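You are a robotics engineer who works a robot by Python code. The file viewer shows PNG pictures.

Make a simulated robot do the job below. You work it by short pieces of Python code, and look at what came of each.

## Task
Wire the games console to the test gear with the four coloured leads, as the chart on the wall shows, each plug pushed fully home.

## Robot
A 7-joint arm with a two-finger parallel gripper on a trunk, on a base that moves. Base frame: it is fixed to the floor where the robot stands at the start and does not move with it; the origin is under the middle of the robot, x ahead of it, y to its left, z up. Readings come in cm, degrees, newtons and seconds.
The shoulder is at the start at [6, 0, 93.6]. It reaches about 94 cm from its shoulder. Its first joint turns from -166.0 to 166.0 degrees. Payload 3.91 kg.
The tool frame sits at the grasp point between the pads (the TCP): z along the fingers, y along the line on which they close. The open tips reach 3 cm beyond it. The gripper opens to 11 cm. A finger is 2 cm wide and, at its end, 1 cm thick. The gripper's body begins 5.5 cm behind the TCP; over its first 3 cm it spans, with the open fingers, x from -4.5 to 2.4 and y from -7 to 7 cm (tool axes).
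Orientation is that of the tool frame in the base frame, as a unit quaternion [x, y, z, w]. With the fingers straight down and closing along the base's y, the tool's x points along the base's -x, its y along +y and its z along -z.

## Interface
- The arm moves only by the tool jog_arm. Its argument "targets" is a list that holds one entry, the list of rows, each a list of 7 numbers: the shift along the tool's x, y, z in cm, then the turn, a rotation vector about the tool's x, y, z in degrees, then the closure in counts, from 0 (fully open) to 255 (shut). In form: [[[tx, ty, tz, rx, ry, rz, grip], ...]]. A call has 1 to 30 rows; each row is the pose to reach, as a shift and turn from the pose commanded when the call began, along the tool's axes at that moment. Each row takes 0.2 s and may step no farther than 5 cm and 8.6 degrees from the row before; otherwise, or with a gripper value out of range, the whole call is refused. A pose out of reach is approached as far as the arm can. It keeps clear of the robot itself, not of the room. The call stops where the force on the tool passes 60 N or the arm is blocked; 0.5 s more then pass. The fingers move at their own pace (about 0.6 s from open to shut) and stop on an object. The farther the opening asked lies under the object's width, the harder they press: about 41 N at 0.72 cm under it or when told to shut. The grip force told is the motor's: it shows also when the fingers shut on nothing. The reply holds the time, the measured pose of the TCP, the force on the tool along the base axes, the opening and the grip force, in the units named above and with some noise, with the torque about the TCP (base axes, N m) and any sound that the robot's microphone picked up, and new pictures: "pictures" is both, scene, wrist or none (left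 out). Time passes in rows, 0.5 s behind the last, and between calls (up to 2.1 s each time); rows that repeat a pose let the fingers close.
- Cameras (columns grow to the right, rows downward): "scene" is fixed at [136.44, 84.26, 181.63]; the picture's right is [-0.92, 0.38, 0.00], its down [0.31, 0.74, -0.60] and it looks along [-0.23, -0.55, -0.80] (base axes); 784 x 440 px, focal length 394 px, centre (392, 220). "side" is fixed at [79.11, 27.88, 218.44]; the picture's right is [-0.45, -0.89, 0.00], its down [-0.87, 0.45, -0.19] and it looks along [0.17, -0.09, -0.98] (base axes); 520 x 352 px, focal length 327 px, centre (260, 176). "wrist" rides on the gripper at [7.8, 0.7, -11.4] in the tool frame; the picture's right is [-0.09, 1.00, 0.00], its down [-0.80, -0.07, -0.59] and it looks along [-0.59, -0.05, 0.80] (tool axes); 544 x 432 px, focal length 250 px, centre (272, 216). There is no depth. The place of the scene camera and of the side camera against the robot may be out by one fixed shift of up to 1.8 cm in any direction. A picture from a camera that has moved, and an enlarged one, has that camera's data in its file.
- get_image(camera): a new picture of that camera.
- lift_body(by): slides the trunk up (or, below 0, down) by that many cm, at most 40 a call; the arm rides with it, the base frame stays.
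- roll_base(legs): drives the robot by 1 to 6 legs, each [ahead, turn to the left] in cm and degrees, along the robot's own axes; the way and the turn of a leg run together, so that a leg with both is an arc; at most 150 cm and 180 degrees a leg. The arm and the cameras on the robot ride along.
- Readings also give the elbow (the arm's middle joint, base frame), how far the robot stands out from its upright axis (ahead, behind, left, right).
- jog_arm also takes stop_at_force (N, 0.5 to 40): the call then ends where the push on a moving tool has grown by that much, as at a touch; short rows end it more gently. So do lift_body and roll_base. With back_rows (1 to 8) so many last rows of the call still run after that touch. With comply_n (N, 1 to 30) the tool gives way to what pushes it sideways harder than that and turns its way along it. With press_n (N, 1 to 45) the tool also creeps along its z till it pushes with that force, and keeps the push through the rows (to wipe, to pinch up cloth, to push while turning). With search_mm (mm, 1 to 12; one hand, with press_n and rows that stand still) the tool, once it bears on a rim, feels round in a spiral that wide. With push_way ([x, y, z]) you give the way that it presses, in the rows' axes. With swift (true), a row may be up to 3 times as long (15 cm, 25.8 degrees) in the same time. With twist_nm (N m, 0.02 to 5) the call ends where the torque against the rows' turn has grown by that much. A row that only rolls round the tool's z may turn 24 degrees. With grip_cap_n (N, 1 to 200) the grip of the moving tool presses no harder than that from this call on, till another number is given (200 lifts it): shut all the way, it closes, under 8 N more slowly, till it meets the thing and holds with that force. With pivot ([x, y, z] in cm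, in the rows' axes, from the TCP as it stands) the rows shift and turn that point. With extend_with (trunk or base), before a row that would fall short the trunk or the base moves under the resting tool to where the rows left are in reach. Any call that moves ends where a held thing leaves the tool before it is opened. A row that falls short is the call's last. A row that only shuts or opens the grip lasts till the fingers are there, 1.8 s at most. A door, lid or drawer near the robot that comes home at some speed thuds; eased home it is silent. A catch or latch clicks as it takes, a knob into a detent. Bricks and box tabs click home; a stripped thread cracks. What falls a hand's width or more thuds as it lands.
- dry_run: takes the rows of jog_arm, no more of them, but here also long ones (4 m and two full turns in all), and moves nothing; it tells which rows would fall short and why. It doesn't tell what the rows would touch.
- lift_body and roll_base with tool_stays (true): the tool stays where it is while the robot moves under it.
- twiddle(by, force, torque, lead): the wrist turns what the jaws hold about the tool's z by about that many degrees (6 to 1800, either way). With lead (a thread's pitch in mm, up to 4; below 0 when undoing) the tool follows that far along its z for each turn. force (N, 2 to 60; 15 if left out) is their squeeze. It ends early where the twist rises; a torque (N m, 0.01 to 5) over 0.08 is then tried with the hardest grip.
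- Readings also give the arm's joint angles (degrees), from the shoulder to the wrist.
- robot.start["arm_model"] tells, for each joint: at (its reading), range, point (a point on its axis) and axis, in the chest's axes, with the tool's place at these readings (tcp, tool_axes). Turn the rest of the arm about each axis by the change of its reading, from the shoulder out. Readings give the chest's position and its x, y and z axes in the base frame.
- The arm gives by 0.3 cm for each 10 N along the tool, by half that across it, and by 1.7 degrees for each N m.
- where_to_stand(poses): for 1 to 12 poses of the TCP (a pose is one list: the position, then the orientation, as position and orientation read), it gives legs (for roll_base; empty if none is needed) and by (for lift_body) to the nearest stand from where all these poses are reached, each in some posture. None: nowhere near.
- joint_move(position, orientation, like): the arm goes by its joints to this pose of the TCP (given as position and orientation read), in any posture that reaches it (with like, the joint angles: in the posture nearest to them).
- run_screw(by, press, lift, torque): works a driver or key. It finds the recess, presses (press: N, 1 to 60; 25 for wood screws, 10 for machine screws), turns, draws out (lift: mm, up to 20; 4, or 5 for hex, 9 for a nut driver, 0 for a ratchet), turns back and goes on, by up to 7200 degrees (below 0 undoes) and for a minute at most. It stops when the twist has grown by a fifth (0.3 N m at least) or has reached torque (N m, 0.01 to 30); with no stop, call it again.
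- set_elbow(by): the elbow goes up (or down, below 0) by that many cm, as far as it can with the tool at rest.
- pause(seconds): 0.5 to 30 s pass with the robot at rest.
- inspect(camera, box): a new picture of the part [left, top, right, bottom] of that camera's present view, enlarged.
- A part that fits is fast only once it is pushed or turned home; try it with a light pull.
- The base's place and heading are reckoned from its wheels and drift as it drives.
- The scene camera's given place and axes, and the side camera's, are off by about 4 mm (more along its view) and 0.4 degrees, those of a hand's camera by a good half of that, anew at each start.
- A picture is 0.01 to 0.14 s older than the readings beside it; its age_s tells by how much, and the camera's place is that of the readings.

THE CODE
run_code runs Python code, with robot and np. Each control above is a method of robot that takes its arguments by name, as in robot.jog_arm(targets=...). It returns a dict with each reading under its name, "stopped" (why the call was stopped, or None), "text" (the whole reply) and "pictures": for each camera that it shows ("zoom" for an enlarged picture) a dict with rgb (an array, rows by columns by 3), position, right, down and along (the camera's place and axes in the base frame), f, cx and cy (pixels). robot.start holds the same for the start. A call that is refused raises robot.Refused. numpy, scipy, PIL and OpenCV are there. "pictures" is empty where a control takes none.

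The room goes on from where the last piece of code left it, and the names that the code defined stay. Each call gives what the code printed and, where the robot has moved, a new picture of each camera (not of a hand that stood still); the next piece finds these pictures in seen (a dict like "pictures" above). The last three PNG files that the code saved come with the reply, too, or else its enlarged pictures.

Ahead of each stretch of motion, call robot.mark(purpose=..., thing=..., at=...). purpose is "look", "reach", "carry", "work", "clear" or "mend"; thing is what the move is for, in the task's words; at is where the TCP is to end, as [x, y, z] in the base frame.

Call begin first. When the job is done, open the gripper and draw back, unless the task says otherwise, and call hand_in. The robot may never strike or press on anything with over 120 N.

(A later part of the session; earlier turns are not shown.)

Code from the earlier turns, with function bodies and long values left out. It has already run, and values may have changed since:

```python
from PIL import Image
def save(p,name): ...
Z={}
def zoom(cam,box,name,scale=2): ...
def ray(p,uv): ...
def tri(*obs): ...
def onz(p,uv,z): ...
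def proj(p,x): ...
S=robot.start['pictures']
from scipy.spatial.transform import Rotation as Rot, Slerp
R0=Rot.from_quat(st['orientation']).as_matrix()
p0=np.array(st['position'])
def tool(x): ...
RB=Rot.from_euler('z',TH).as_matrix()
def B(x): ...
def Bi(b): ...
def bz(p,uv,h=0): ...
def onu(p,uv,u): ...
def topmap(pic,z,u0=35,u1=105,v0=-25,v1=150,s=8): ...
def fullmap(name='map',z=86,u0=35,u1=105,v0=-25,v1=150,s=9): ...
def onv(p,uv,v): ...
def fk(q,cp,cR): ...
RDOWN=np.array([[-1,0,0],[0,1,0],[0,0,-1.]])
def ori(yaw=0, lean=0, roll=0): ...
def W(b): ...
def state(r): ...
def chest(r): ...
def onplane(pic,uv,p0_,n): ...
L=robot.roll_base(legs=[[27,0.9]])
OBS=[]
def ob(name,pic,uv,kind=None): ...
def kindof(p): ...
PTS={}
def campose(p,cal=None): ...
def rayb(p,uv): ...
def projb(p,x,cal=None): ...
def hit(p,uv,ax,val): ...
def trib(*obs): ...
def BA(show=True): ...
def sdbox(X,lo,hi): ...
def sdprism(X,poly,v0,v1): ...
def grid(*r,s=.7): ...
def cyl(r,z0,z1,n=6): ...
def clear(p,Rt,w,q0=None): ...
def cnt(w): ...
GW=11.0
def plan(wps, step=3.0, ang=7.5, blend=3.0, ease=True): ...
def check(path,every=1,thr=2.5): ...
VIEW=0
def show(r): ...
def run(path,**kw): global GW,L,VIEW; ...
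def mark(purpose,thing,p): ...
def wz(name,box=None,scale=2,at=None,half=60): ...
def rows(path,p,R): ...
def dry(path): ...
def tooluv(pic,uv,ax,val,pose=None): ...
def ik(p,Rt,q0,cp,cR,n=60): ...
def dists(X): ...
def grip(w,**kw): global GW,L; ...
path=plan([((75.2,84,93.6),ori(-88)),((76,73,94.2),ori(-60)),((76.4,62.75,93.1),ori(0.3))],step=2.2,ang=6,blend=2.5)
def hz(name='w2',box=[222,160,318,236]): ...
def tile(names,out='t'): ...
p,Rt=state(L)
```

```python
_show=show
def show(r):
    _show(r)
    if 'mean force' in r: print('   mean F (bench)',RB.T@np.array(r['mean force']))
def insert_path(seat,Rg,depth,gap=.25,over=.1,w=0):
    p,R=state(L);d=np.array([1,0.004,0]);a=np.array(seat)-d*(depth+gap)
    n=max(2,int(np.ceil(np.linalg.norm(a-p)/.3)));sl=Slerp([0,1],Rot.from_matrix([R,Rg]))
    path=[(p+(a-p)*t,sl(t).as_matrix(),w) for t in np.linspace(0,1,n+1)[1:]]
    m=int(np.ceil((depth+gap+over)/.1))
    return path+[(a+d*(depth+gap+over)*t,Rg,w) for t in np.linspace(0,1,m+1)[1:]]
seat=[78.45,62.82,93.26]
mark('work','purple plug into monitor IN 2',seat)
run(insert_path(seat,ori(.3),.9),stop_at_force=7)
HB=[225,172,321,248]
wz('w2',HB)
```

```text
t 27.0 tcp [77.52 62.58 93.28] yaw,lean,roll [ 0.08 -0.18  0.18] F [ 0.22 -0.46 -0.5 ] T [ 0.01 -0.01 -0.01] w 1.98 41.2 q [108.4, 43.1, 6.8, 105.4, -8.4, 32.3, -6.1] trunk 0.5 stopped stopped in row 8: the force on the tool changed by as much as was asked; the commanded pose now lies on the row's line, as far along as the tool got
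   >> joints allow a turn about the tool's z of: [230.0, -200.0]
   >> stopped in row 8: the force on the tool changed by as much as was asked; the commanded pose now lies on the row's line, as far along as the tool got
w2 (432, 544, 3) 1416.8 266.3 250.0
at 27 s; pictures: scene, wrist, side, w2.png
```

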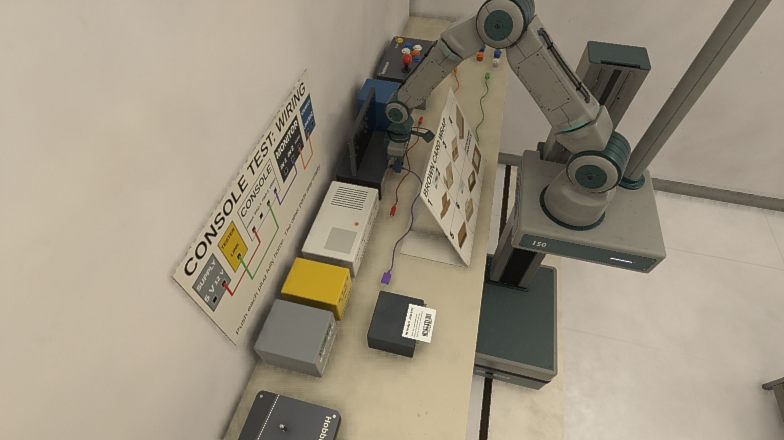

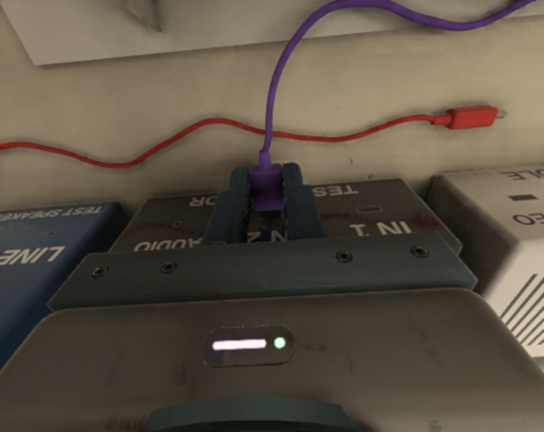

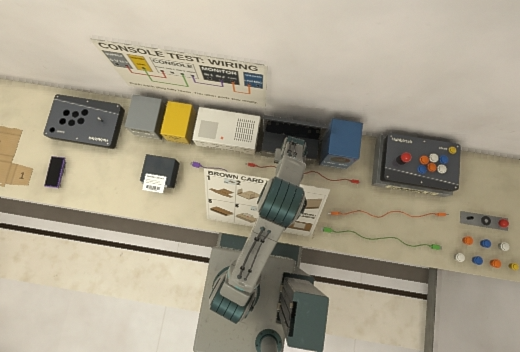

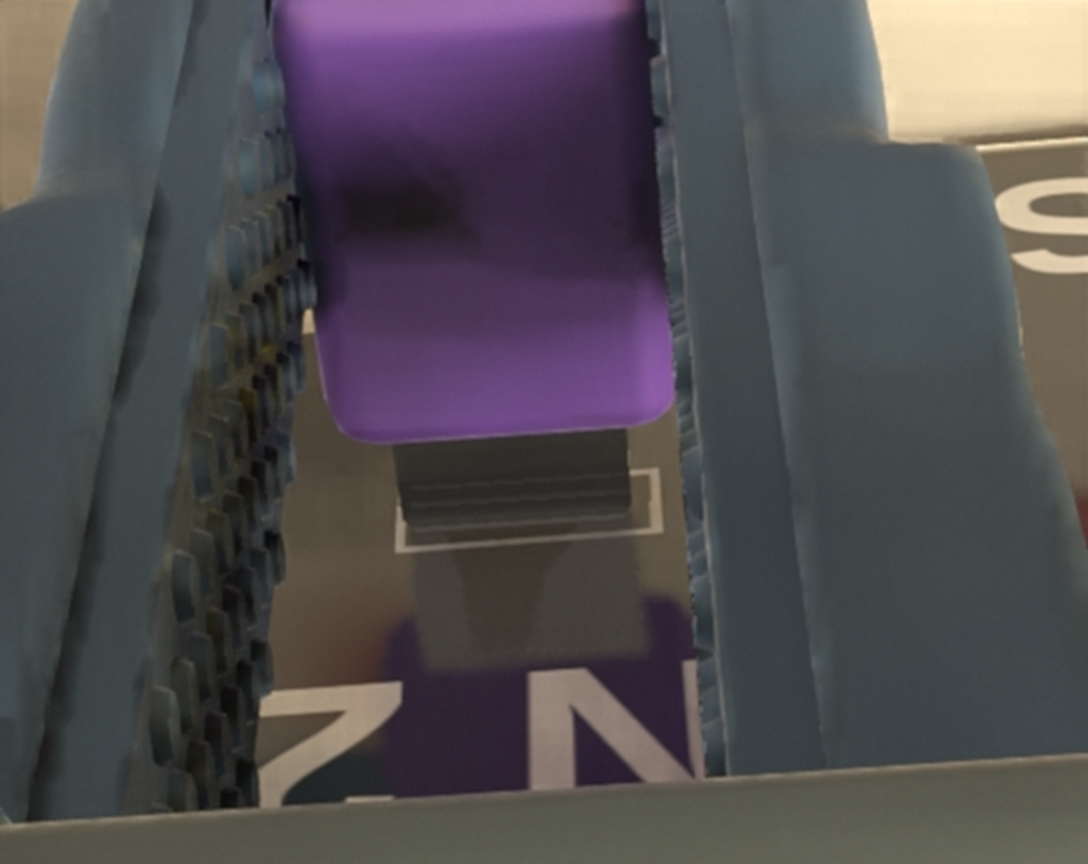

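```python
for i in range(6):
    r=robot.get_image(camera='wrist');g=r['pictures']['wrist']
    print([k for k in r.keys()] if i==0 else '',RB.T@g['position'],(RB.T@g['along']*100),r.get('position'))
print(tooluv('w2',(529,510),0,-2.86),hit('w2',(529,510),0,80.38),chest(L)[0])
```

```text
['stopped', 'text', 'taken', 'pictures'] [ 69.87  63.33 104.74] [ 58.9   -4.7  -80.68] None
 [ 69.87  63.33 104.74] [ 58.9   -4.7  -80.68] None
 [ 69.87  63.33 104.74] [ 58.9   -4.7  -80.68] None
 [ 69.87  63.33 104.74] [ 58.9   -4.7  -80.68] None
 [ 69.87  63.33 104.74] [ 58.9   -4.7  -80.68] None
 [ 69.87  63.33 104.74] [ 58.9   -4.7  -80.68] None
[-2.86  0.21  2.71] [80.38 62.8  90.56] [ 28.7   67.78 116.26]
at 27 s; pictures: none, as the robot has not moved
```

```python
g=S['wrist'];Rc=np.array([g['right'],g['down'],g['along']]).T
print(np.round(R0.T@Rc,4).tolist(),R0.T@(g['position']-p0),np.round(RDOWN.T@Rc,4).tolist())
RCT=Rot.from_matrix(R0.T@Rc).as_matrix();TCT=R0.T@(g['position']-p0)
def pose_of(g):
    Rc=Rot.from_matrix(RB.T@np.array([g['right'],g['down'],g['along']]).T).as_matrix();R=Rc@RCT.T
    return RB.T@g['position']-R@TCT,R
def ang(R):
    e=Rot.from_matrix(R@RDOWN.T).as_euler('ZXY',degrees=True);return np.array([e[0],-e[2],e[1]])
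def now(): return pose_of(robot.get_image(camera='wrist')['pictures']['wrist'])
for n in ['w1','wv','pu_before','v3a','w2']:
    p,R=pose_of(Z[n]);print(n,p,ang(R))
p,R=pose_of(seen['wrist']);print(p,ang(R))
p,R=now();print(p,ang(R))
def tooluv(pic,uv,ax,val):
    p,Rt=pose_of(Z[pic]);o,d=rayb(pic,uv);o=Rt.T@(o-p);d=Rt.T@d;return o+d*(val-o[ax])/d[ax]
print(tooluv('w2',(529,510),0,-2.86),tooluv('w2',(519,524),0,-2.86))
wz('w2',HB)
```

```text
[[-0.0895, -0.8011, -0.5918], [0.996, -0.0713, -0.0542], [0.0012, -0.5942, 0.8044]] [  7.81   0.67 -11.43] [[-0.0895, -0.7999, -0.5934], [0.996, -0.0713, -0.0542], [0.001, -0.5958, 0.8032]]
w1 [ 57.64 100.43 122.56] [90.43  0.14 -0.01]
wv [75.77 85.17 96.91] [-90.2   -0.13  -0.1 ]
pu_before [74.17 85.31 89.17] [-90.39   0.21  -0.07]
v3a [76.39 62.8  92.85] [ 0.25  0.4  -0.06]
w2 [77.64 62.76 93.28] [ 0.19 -0.21  0.37]
[77.64 62.76 93.28] [ 0.19 -0.21  0.37]
[77.64 62.76 93.28] [ 0.19 -0.21  0.37]
[-2.86  0.    2.86] [-2.86 -0.06  2.72]
w2 (432, 544, 3) 1416.8 266.3 250.0
at 27 s; pictures: w2.png
```

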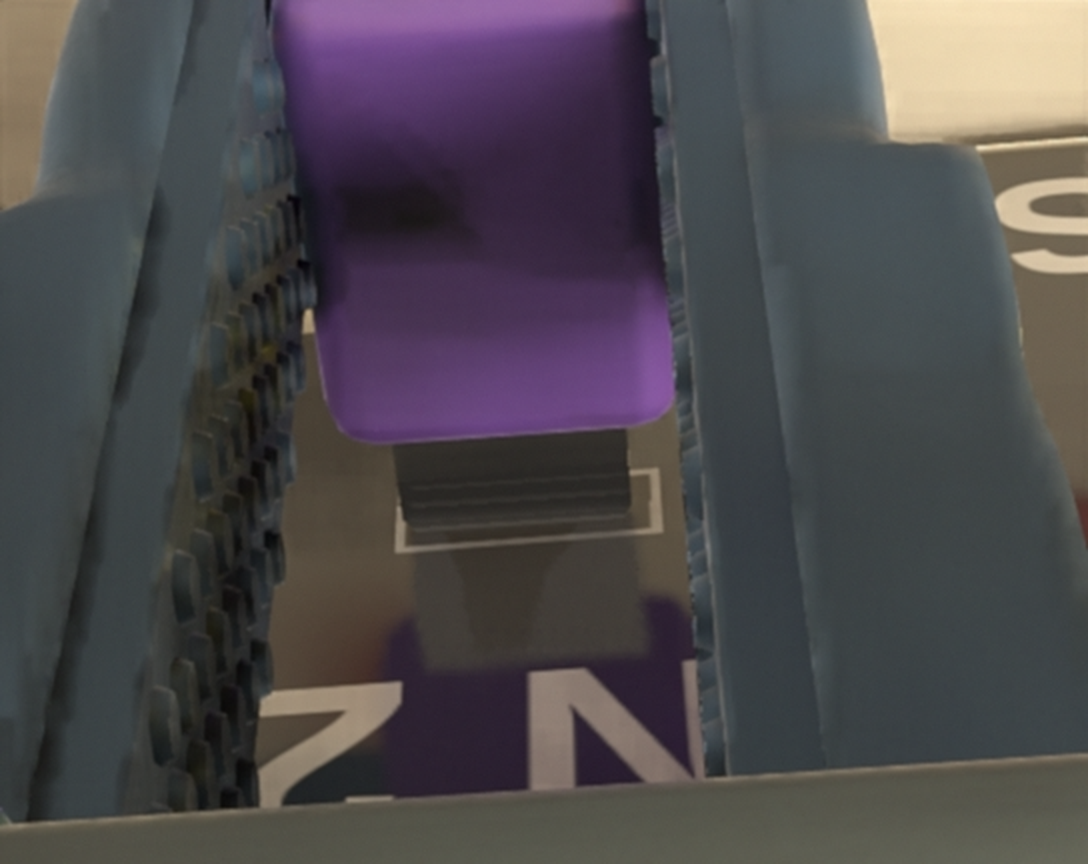

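```python
_state=state
def state(r): return now()
p,R=now();a=p+[0,.07,-.04]
path=[(a,R,0)]+[(a+[.1*i,0,0],R,0) for i in range(1,11)]
run(path,stop_at_force=10)
wz('w2',HB)
```

```text
t 29.4 tcp [78.07 62.7  93.31] yaw,lean,roll [ 0.02 -0.93  0.32] F [-9.47 -0.63 -1.4 ] T [-0.01  0.25  0.  ] w 1.98 40.7 q [108.0, 44.0, 6.6, 103.6, -8.3, 34.0, -5.9] trunk 0.5 stopped None
   >> joints allow a turn about the tool's z of: [230.0, -200.0]
w2 (432, 544, 3) 1416.8 266.3 250.0
at 29 s; pictures: scene, wrist, side, w2.png
```

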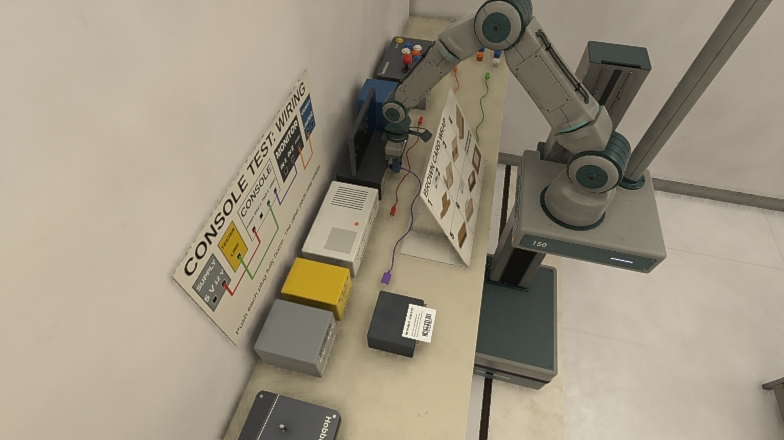

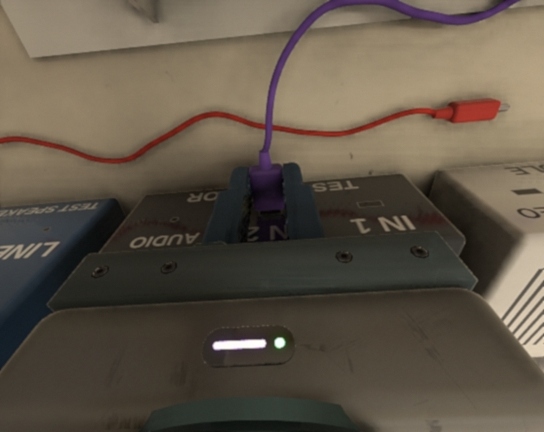

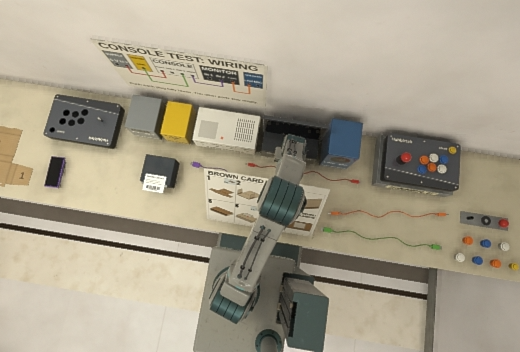

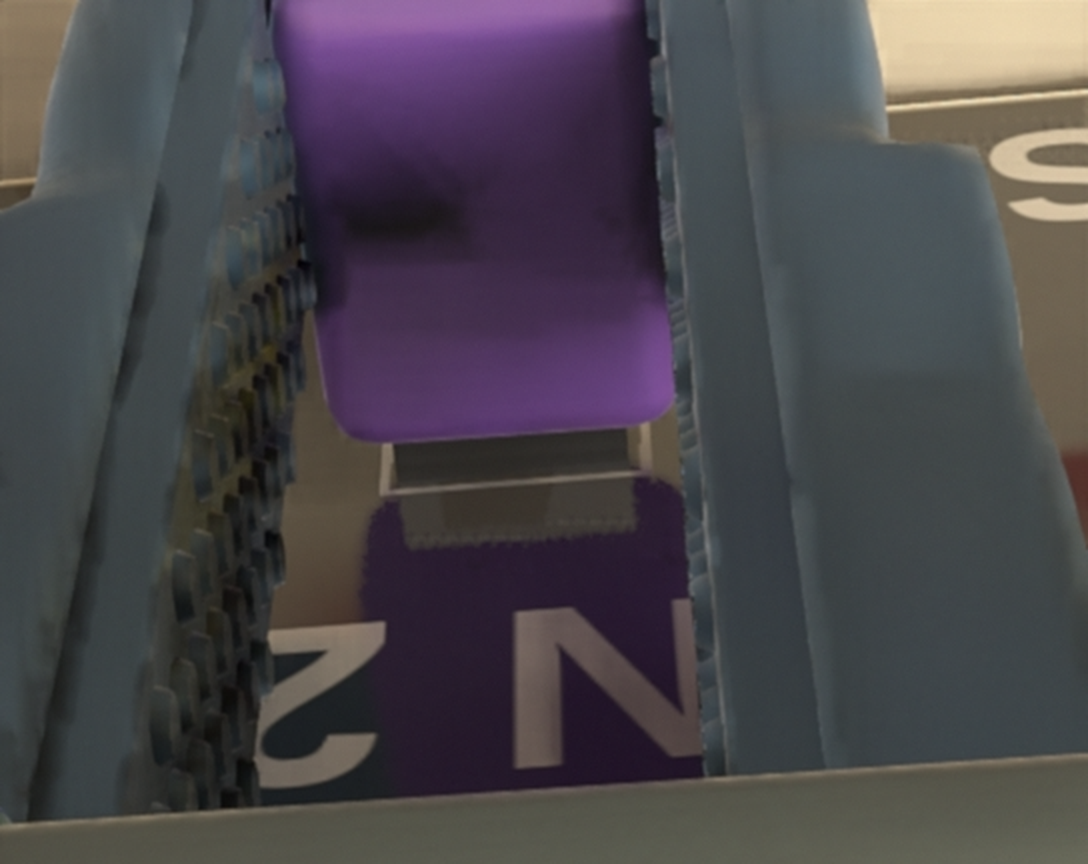

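```python
def press(F,n=8,**kw):
    global L,VIEW
    p,R=now();d=R.T@[1,.004,0]
    L=robot.jog_arm(targets=[[[0,0,0,0,0,0,cnt(GW)]]*n],press_n=F,push_way=[float(a) for a in d],**kw);VIEW+=1;show(L)
press(20)
wz('w2',HB);zoom('scene',[370,135,450,195],'g1',1)
```

```text
t 31.1 tcp [78.54 62.79 93.28] yaw,lean,roll [ 0.37 -1.48  0.39] F [-19.66   0.07   1.6 ] T [0.04 0.37 0.08] w 1.98 40.6 q [107.7, 44.8, 6.6, 101.8, -8.2, 35.6, -6.1] trunk 0.5 stopped None
   >> mean force: [-11.56, 8.73, 0.6]
   >> joints allow a turn about the tool's z of: [230.0, -200.0]
   >> heard: snap
   mean F (bench) [-14.48   0.18   0.6 ]
w2 (432, 544, 3) 1416.8 266.3 250.0
g1 (440, 784, 3) 2891.3 260.0 623.3
at 31 s; pictures: scene, wrist, side, w2.png, g1.png
```

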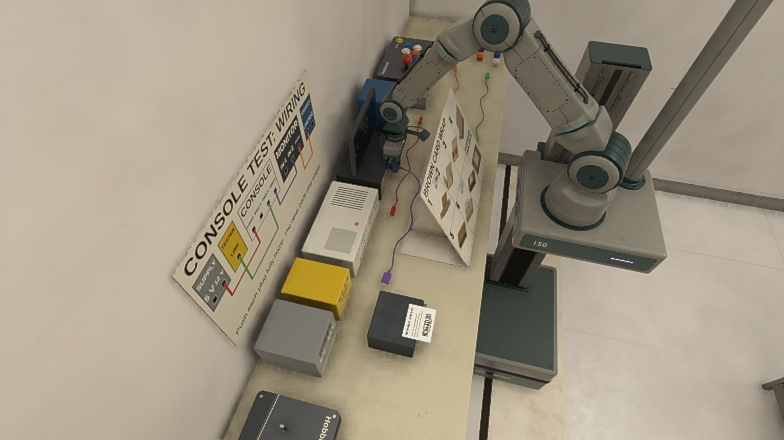

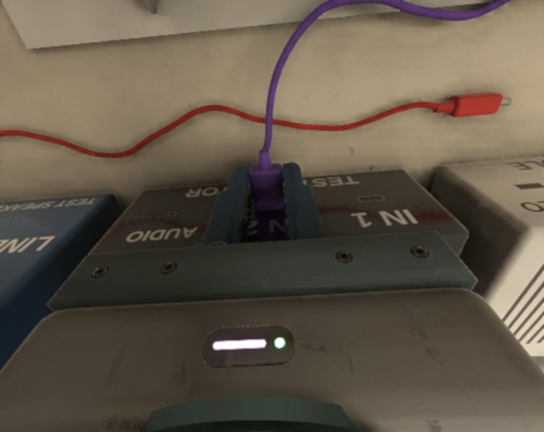

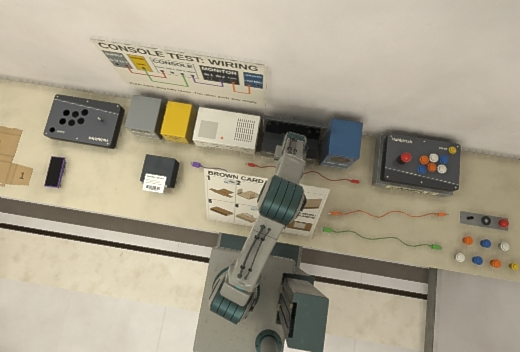

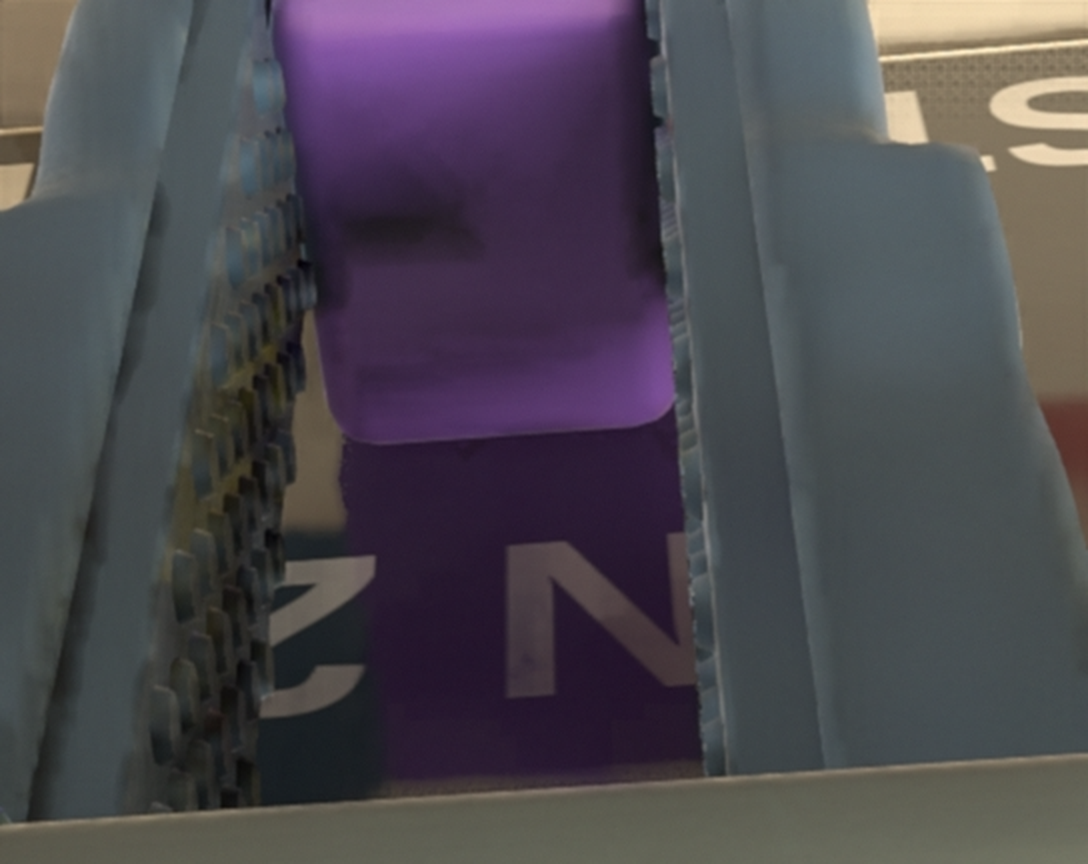

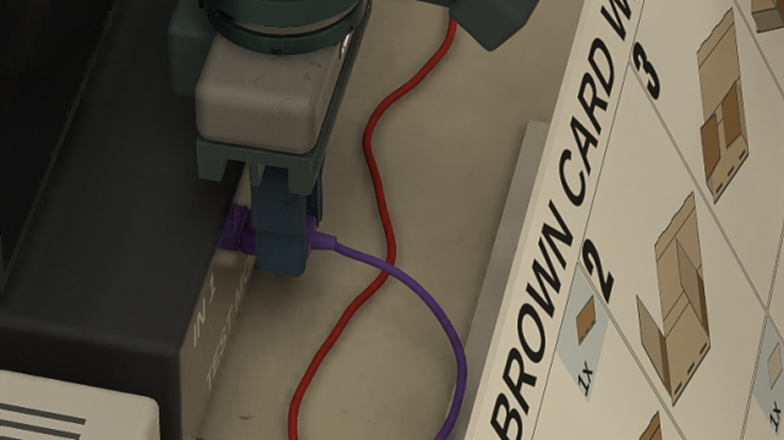

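```python
p,R=now()
run([(p-[x,0,0],R,0) for x in (.2,.4,.55,.7,.8)],stop_at_force=22)
wz('w2',HB,1);zoom('scene',[345,240,445,310],'g1');zoom('side',[160,135,250,195],'g2')
```

```text
t 32.3 tcp [78.59 62.78 93.1 ] yaw,lean,roll [ 0.21 -0.5   0.3 ] F [-4.53 -0.6  -1.7 ] T [-0.01  0.15  0.03] w 1.98 41.1 q [107.8, 44.2, 6.6, 103.0, -8.1, 34.0, -6.1] trunk 0.5 stopped None
   >> joints allow a turn about the tool's z of: [230.0, -200.0]
w2 (432, 544, 3) 1416.8 266.3 250.0
g1 (440, 784, 3) 2478.3 373.1 -125.7
g2 (352, 520, 3) 1889.1 577.8 239.6
at 32 s; pictures: scene, wrist, side, w2.png, g1.png, g2.png
```

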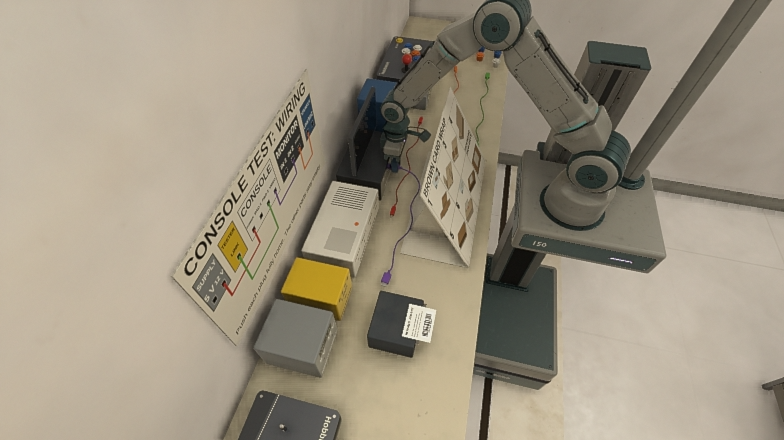

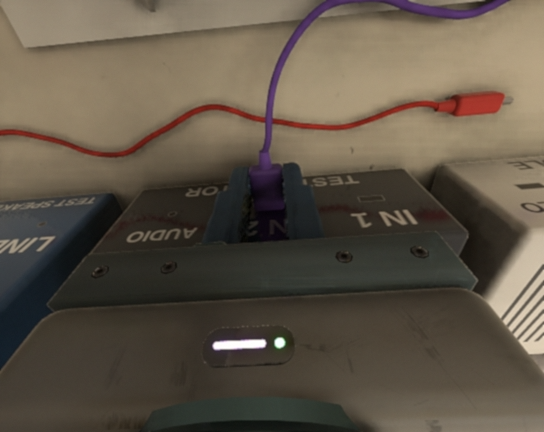

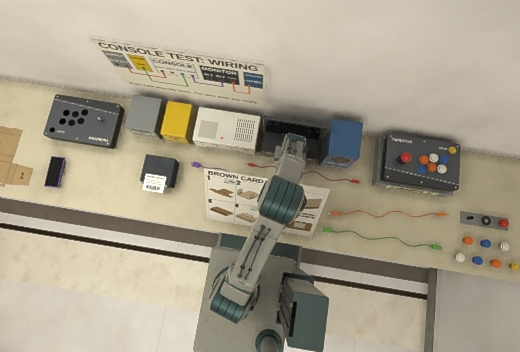

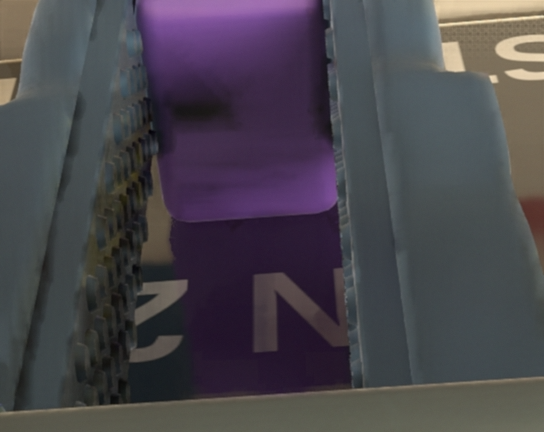

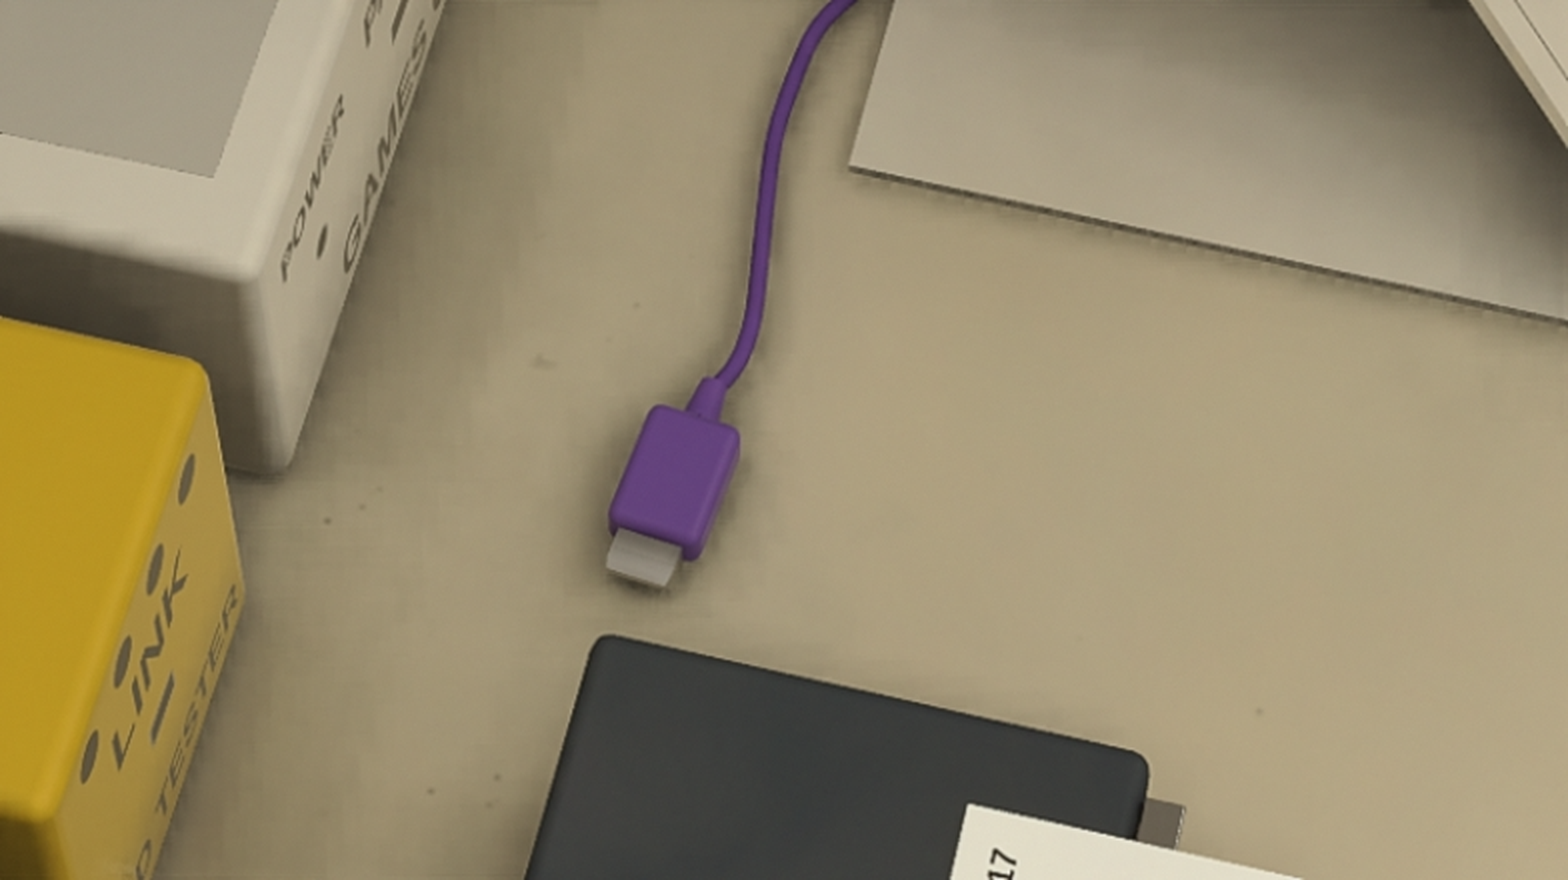

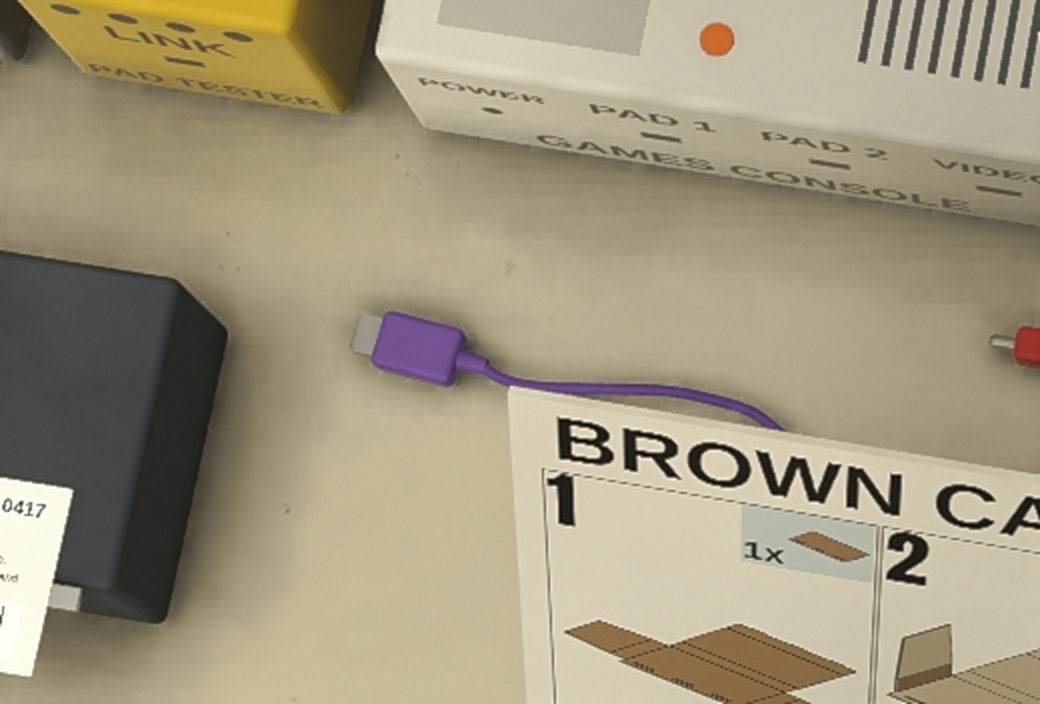

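```python
p,R=now()
run([(p-[x,0,0],R,0) for x in (.2,.38)])
wz('w2',HB,1)
for a,b in [((607,572),(358,314)),((664,588),(352,352)),((713,383),(486,366)),((675,474),(418,346)),((619,528),(382,317)),((684,547),(374,355))]: print(trib(('g1',a),('g2',b)))
```

```text
t 32.9 tcp [78.5  62.64 93.19] yaw,lean,roll [ 0.19 -0.06  0.24] F [ 4.12 -2.06 -3.7 ] T [-0.06 -0.07 -0.03] w 1.98 40.9 q [107.8, 43.9, 6.5, 103.7, -8.1, 33.0, -6.0] trunk 0.5 stopped None
   >> joints allow a turn about the tool's z of: [230.0, -200.0]
w2 (432, 544, 3) 1416.8 266.3 250.0
(array([ 73.06, 101.85,  86.55]), [0.01, 0.01])
(array([ 71.78, 101.82,  86.33]), [0.057, 0.057])
(array([71.99, 96.95, 86.57]), [0.018, 0.018])
(array([72.22, 99.42, 86.85]), [0.009, 0.009])
(array([ 73.05, 100.92,  86.8 ]), [0.012, 0.012])
(array([ 71.65, 100.94,  86.66]), [0.029, 0.029])
at 33 s; pictures: scene, wrist, side, w2.png
```

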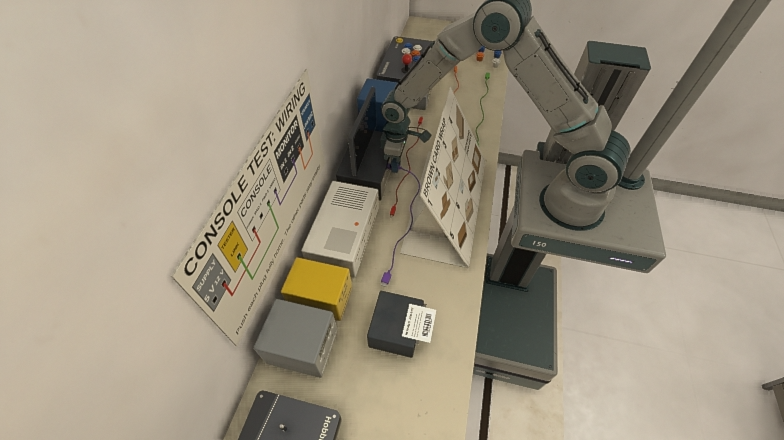

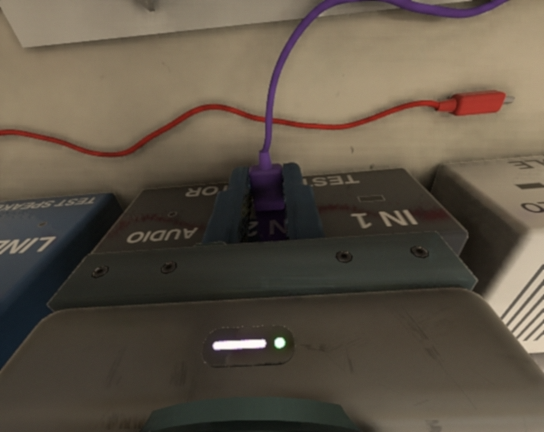

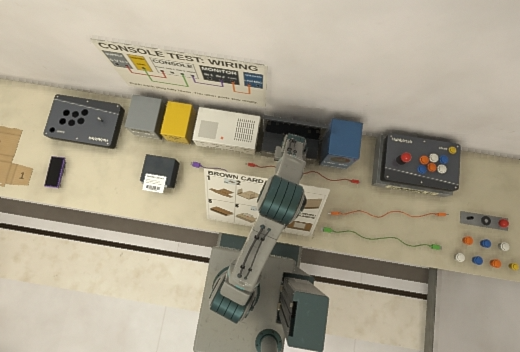

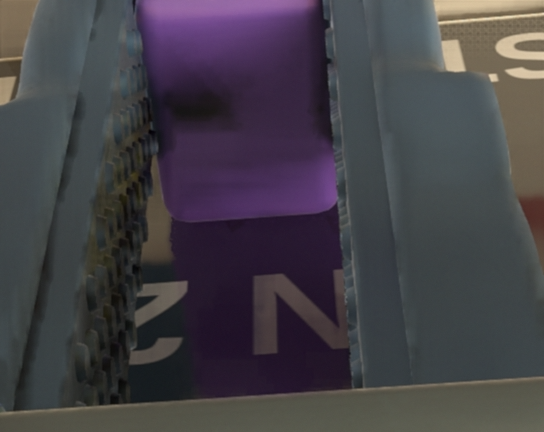

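```python
def check(path,every=1,thr=1.5):
    q=None;m=99
    for i,(p,R,w) in enumerate(path):
        if i%every and i!=len(path)-1: continue
        c,q,e=clear(p,R,max(w,1.5),q);m=min(m,c[0][0])
        if c[0][0]<thr or e>.1 or i==len(path)-1: print(i,p,c[:3],q.round(0),'SHORT %.1f'%e if e>.1 else '')
    print('rows',len(path),'min clearance',m);return m
GW=4
path=plan([((78.0,62.8,96.0),ori(2),4),((75.8,76,97.5),ori(45),4),((73.3,94,96.5),ori(82),4),((72.2,99.0,92.8),ori(86),4)],step=3,ang=7,blend=2)
if check(path)>.6 and dry(path):
    mark('clear','purple plug in monitor IN 2',[78,62.8,96]);grip(4)
    mark('reach','purple lead, free plug',[72.2,99,89.15]);run(path)
    wz('w2',at=[72.2,99.4,86.6],half=48);zoom('side',[220,120,320,188],'g2')
```

```text
0 [78.32 62.7  94.19] [(1.0, 'finger', 'monitor'), (2.1, 'motor', 'screen'), (2.3, 'neck', 'screen')] [109.  43.   7. 104.  -8.  34.  -7.] 
1 [78.   63.25 95.59] [(1.2, 'finger', 'monitor'), (2.4, 'motor', 'screen'), (2.5, 'cam', 'card')] [109.  41.   8. 105.  -9.  35.  -9.] 
2 [77.64 64.96 96.25] [(1.3, 'finger', 'monitor'), (1.8, 'cam', 'card'), (2.6, 'motor', 'screen')] [108.  39.   9. 107. -10.  35. -11.] 
3 [77.3  67.   96.48] [(1.3, 'finger', 'monitor'), (1.4, 'cam', 'card'), (2.9, 'motor', 'screen')] [107.  38.  11. 108. -12.  35. -14.] 
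4 [76.96 69.03 96.71] [(1.1, 'cam', 'card'), (1.3, 'finger', 'monitor'), (3.2, 'motor', 'screen')] [106.  38.  13. 109. -13.  34. -17.] 
5 [76.62 71.06 96.94] [(1.0, 'cam', 'card'), (1.4, 'finger', 'monitor'), (3.5, 'body', 'screen')] [105.  37.  14. 110. -15.  34. -20.] 
6 [76.28 73.09 97.17] [(0.9, 'cam', 'card'), (1.5, 'finger', 'monitor'), (3.5, 'body', 'screen')] [104.  37.  16. 111. -17.  34. -23.] 
7 [75.94 75.16 97.38] [(1.0, 'cam', 'card'), (1.7, 'finger', 'monitor'), (3.0, 'finger', 'console')] [103.  36.  18. 112. -18.  35. -25.] 
8 [75.58 77.61 97.41] [(1.2, 'cam', 'card'), (1.8, 'finger', 'console'), (3.1, 'finger', 'monitor')] [101.  36.  19. 112. -20.  35. -27.] 
17 [72.2 99.  92.8] [(3.6, 'body', 'tester'), (4.1, 'body', 'console'), (4.5, 'finger', 'console')] [ 79.  46.  25. 106. -31.  35. -31.] 
rows 18 min clearance 0.9
dry: every row is in reach
t 34.1 tcp [78.46 62.66 93.14] yaw,lean,roll [ 0.21 -0.16  0.25] F [ 0.5 -0.5 -0.8] T [ 0.   -0.02  0.02] w 4.0 0.0 q [107.8, 43.9, 6.5, 103.7, -8.1, 33.1, -6.1] trunk 0.4 stopped None
   >> mean force: [-0.29, -0.26, -0.51]
   >> joints allow a turn about the tool's z of: [230.0, -200.0]
   mean F (bench) [-0.08 -0.38 -0.51]
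t 38.2 tcp [71.89 99.   92.91] yaw,lean,roll [86.03 -0.1   0.35] F [-0.32  0.26 -0.1 ] T [ 0.02 -0.01  0.01] w 4.0 0.0 q [78.6, 46.2, 24.3, 105.3, -30.5, 35.5, -31.0] trunk 0.4 stopped None
   >> joints allow a turn about the tool's z of: [280.0, -170.0]
w2 (432, 544, 3) 1416.8 317.3 510.7
g2 (352, 520, 3) 1692.5 208.2 289.9
at 38 s; pictures: scene, wrist, side, w2.png, g2.png
```

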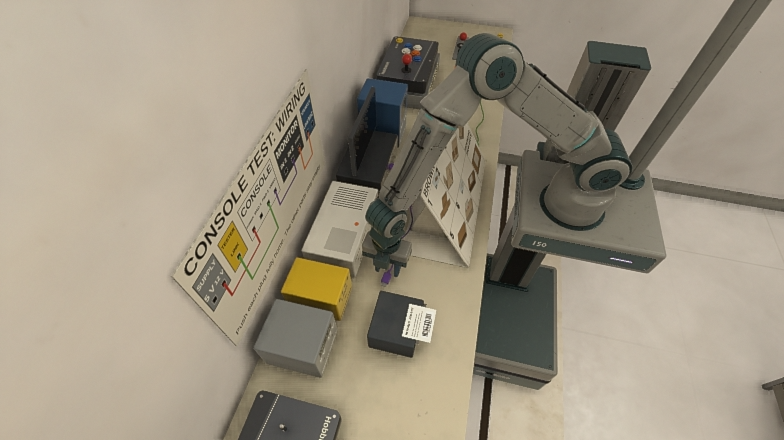

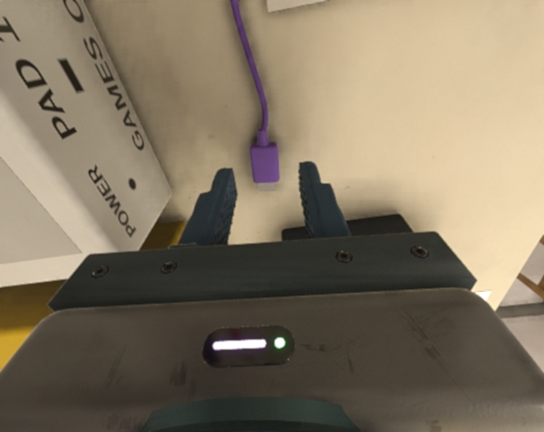

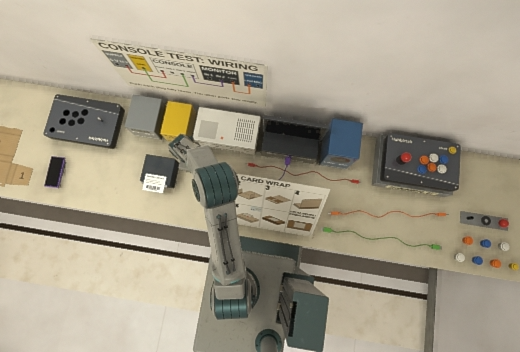

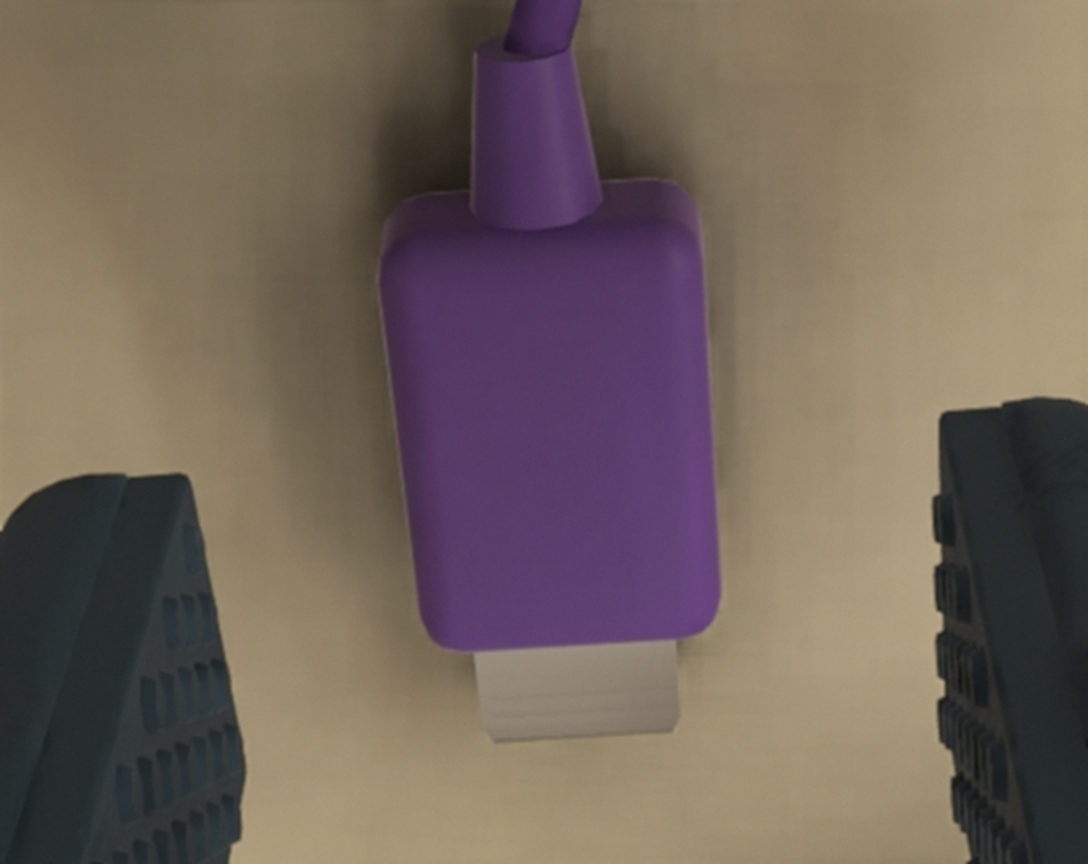

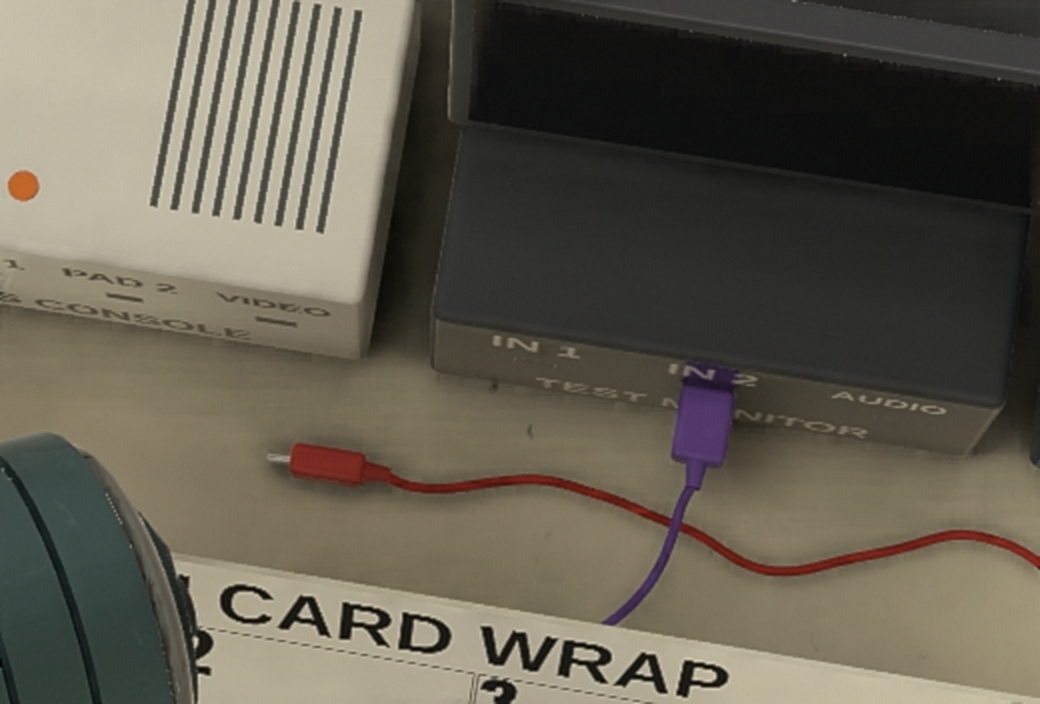

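```python
wz('v7',[20,40,220,199])
a=hit('w2',(541,262),2,86.9);b=hit('w2',(571,610),2,86.9);t=hit('w2',(584,737),2,86.65)
print(a,b,t,np.degrees(np.arctan2(*(t-a)[1::-1])))
d=(t-a);d[2]=0;d/=np.linalg.norm(d);yaw=np.degrees(np.arctan2(d[1],d[0]))
g=t-2.8*d;g[2]=89.15;print(g)
path=plan([(g,ori(yaw),4)],step=1.0,blend=1);check(path)
run(path,stop_at_force=6)
if not L['stopped']: grip(0)
wz('w2',[222,160,318,236])
```

```text
v7 (432, 544, 3) 679.3 685.0 478.2
[72.03 98.04 86.9 ] [ 72.26 100.52  86.9 ] [ 72.37 101.67  86.65] 84.61061954607828
[72.11 98.89 89.15]
5 [72.11 98.89 89.15] [(2.3, 'body', 'console'), (3.2, 'motor', 'printer'), (3.5, 'body', 'tester')] [ 77.  50.  21. 105. -32.  31. -29.] 
rows 6 min clearance 2.3
t 40.3 tcp [72.22 99.11 89.07] yaw,lean,roll [84.99  0.07 -0.13] F [ 0.08 -0.44 -0.2 ] T [-0.01 -0.02 -0.01] w 4.0 0.1 q [76.3, 50.4, 21.0, 104.5, -32.3, 31.1, -28.5] trunk 0.4 stopped None
   >> joints allow a turn about the tool's z of: [280.0, -170.0]
t 40.9 tcp [72.24 99.12 89.11] yaw,lean,roll [84.98  0.07 -0.18] F [ 0.52 -0.36 -0.2 ] T [0.02 0.01 0.01] w 2.0 41.7 q [76.2, 50.3, 21.0, 104.5, -32.3, 31.1, -28.5] trunk 0.4 stopped None
   >> mean force: [0.25, 0.14, -0.12]
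   >> joints allow a turn about the tool's z of: [280.0, -170.0]
   mean F (bench) [ 0.12  0.26 -0.12]
w2 (432, 544, 3) 1416.8 283.3 318.0
at 41 s; pictures: scene, wrist, side, v7.png, w2.png
```

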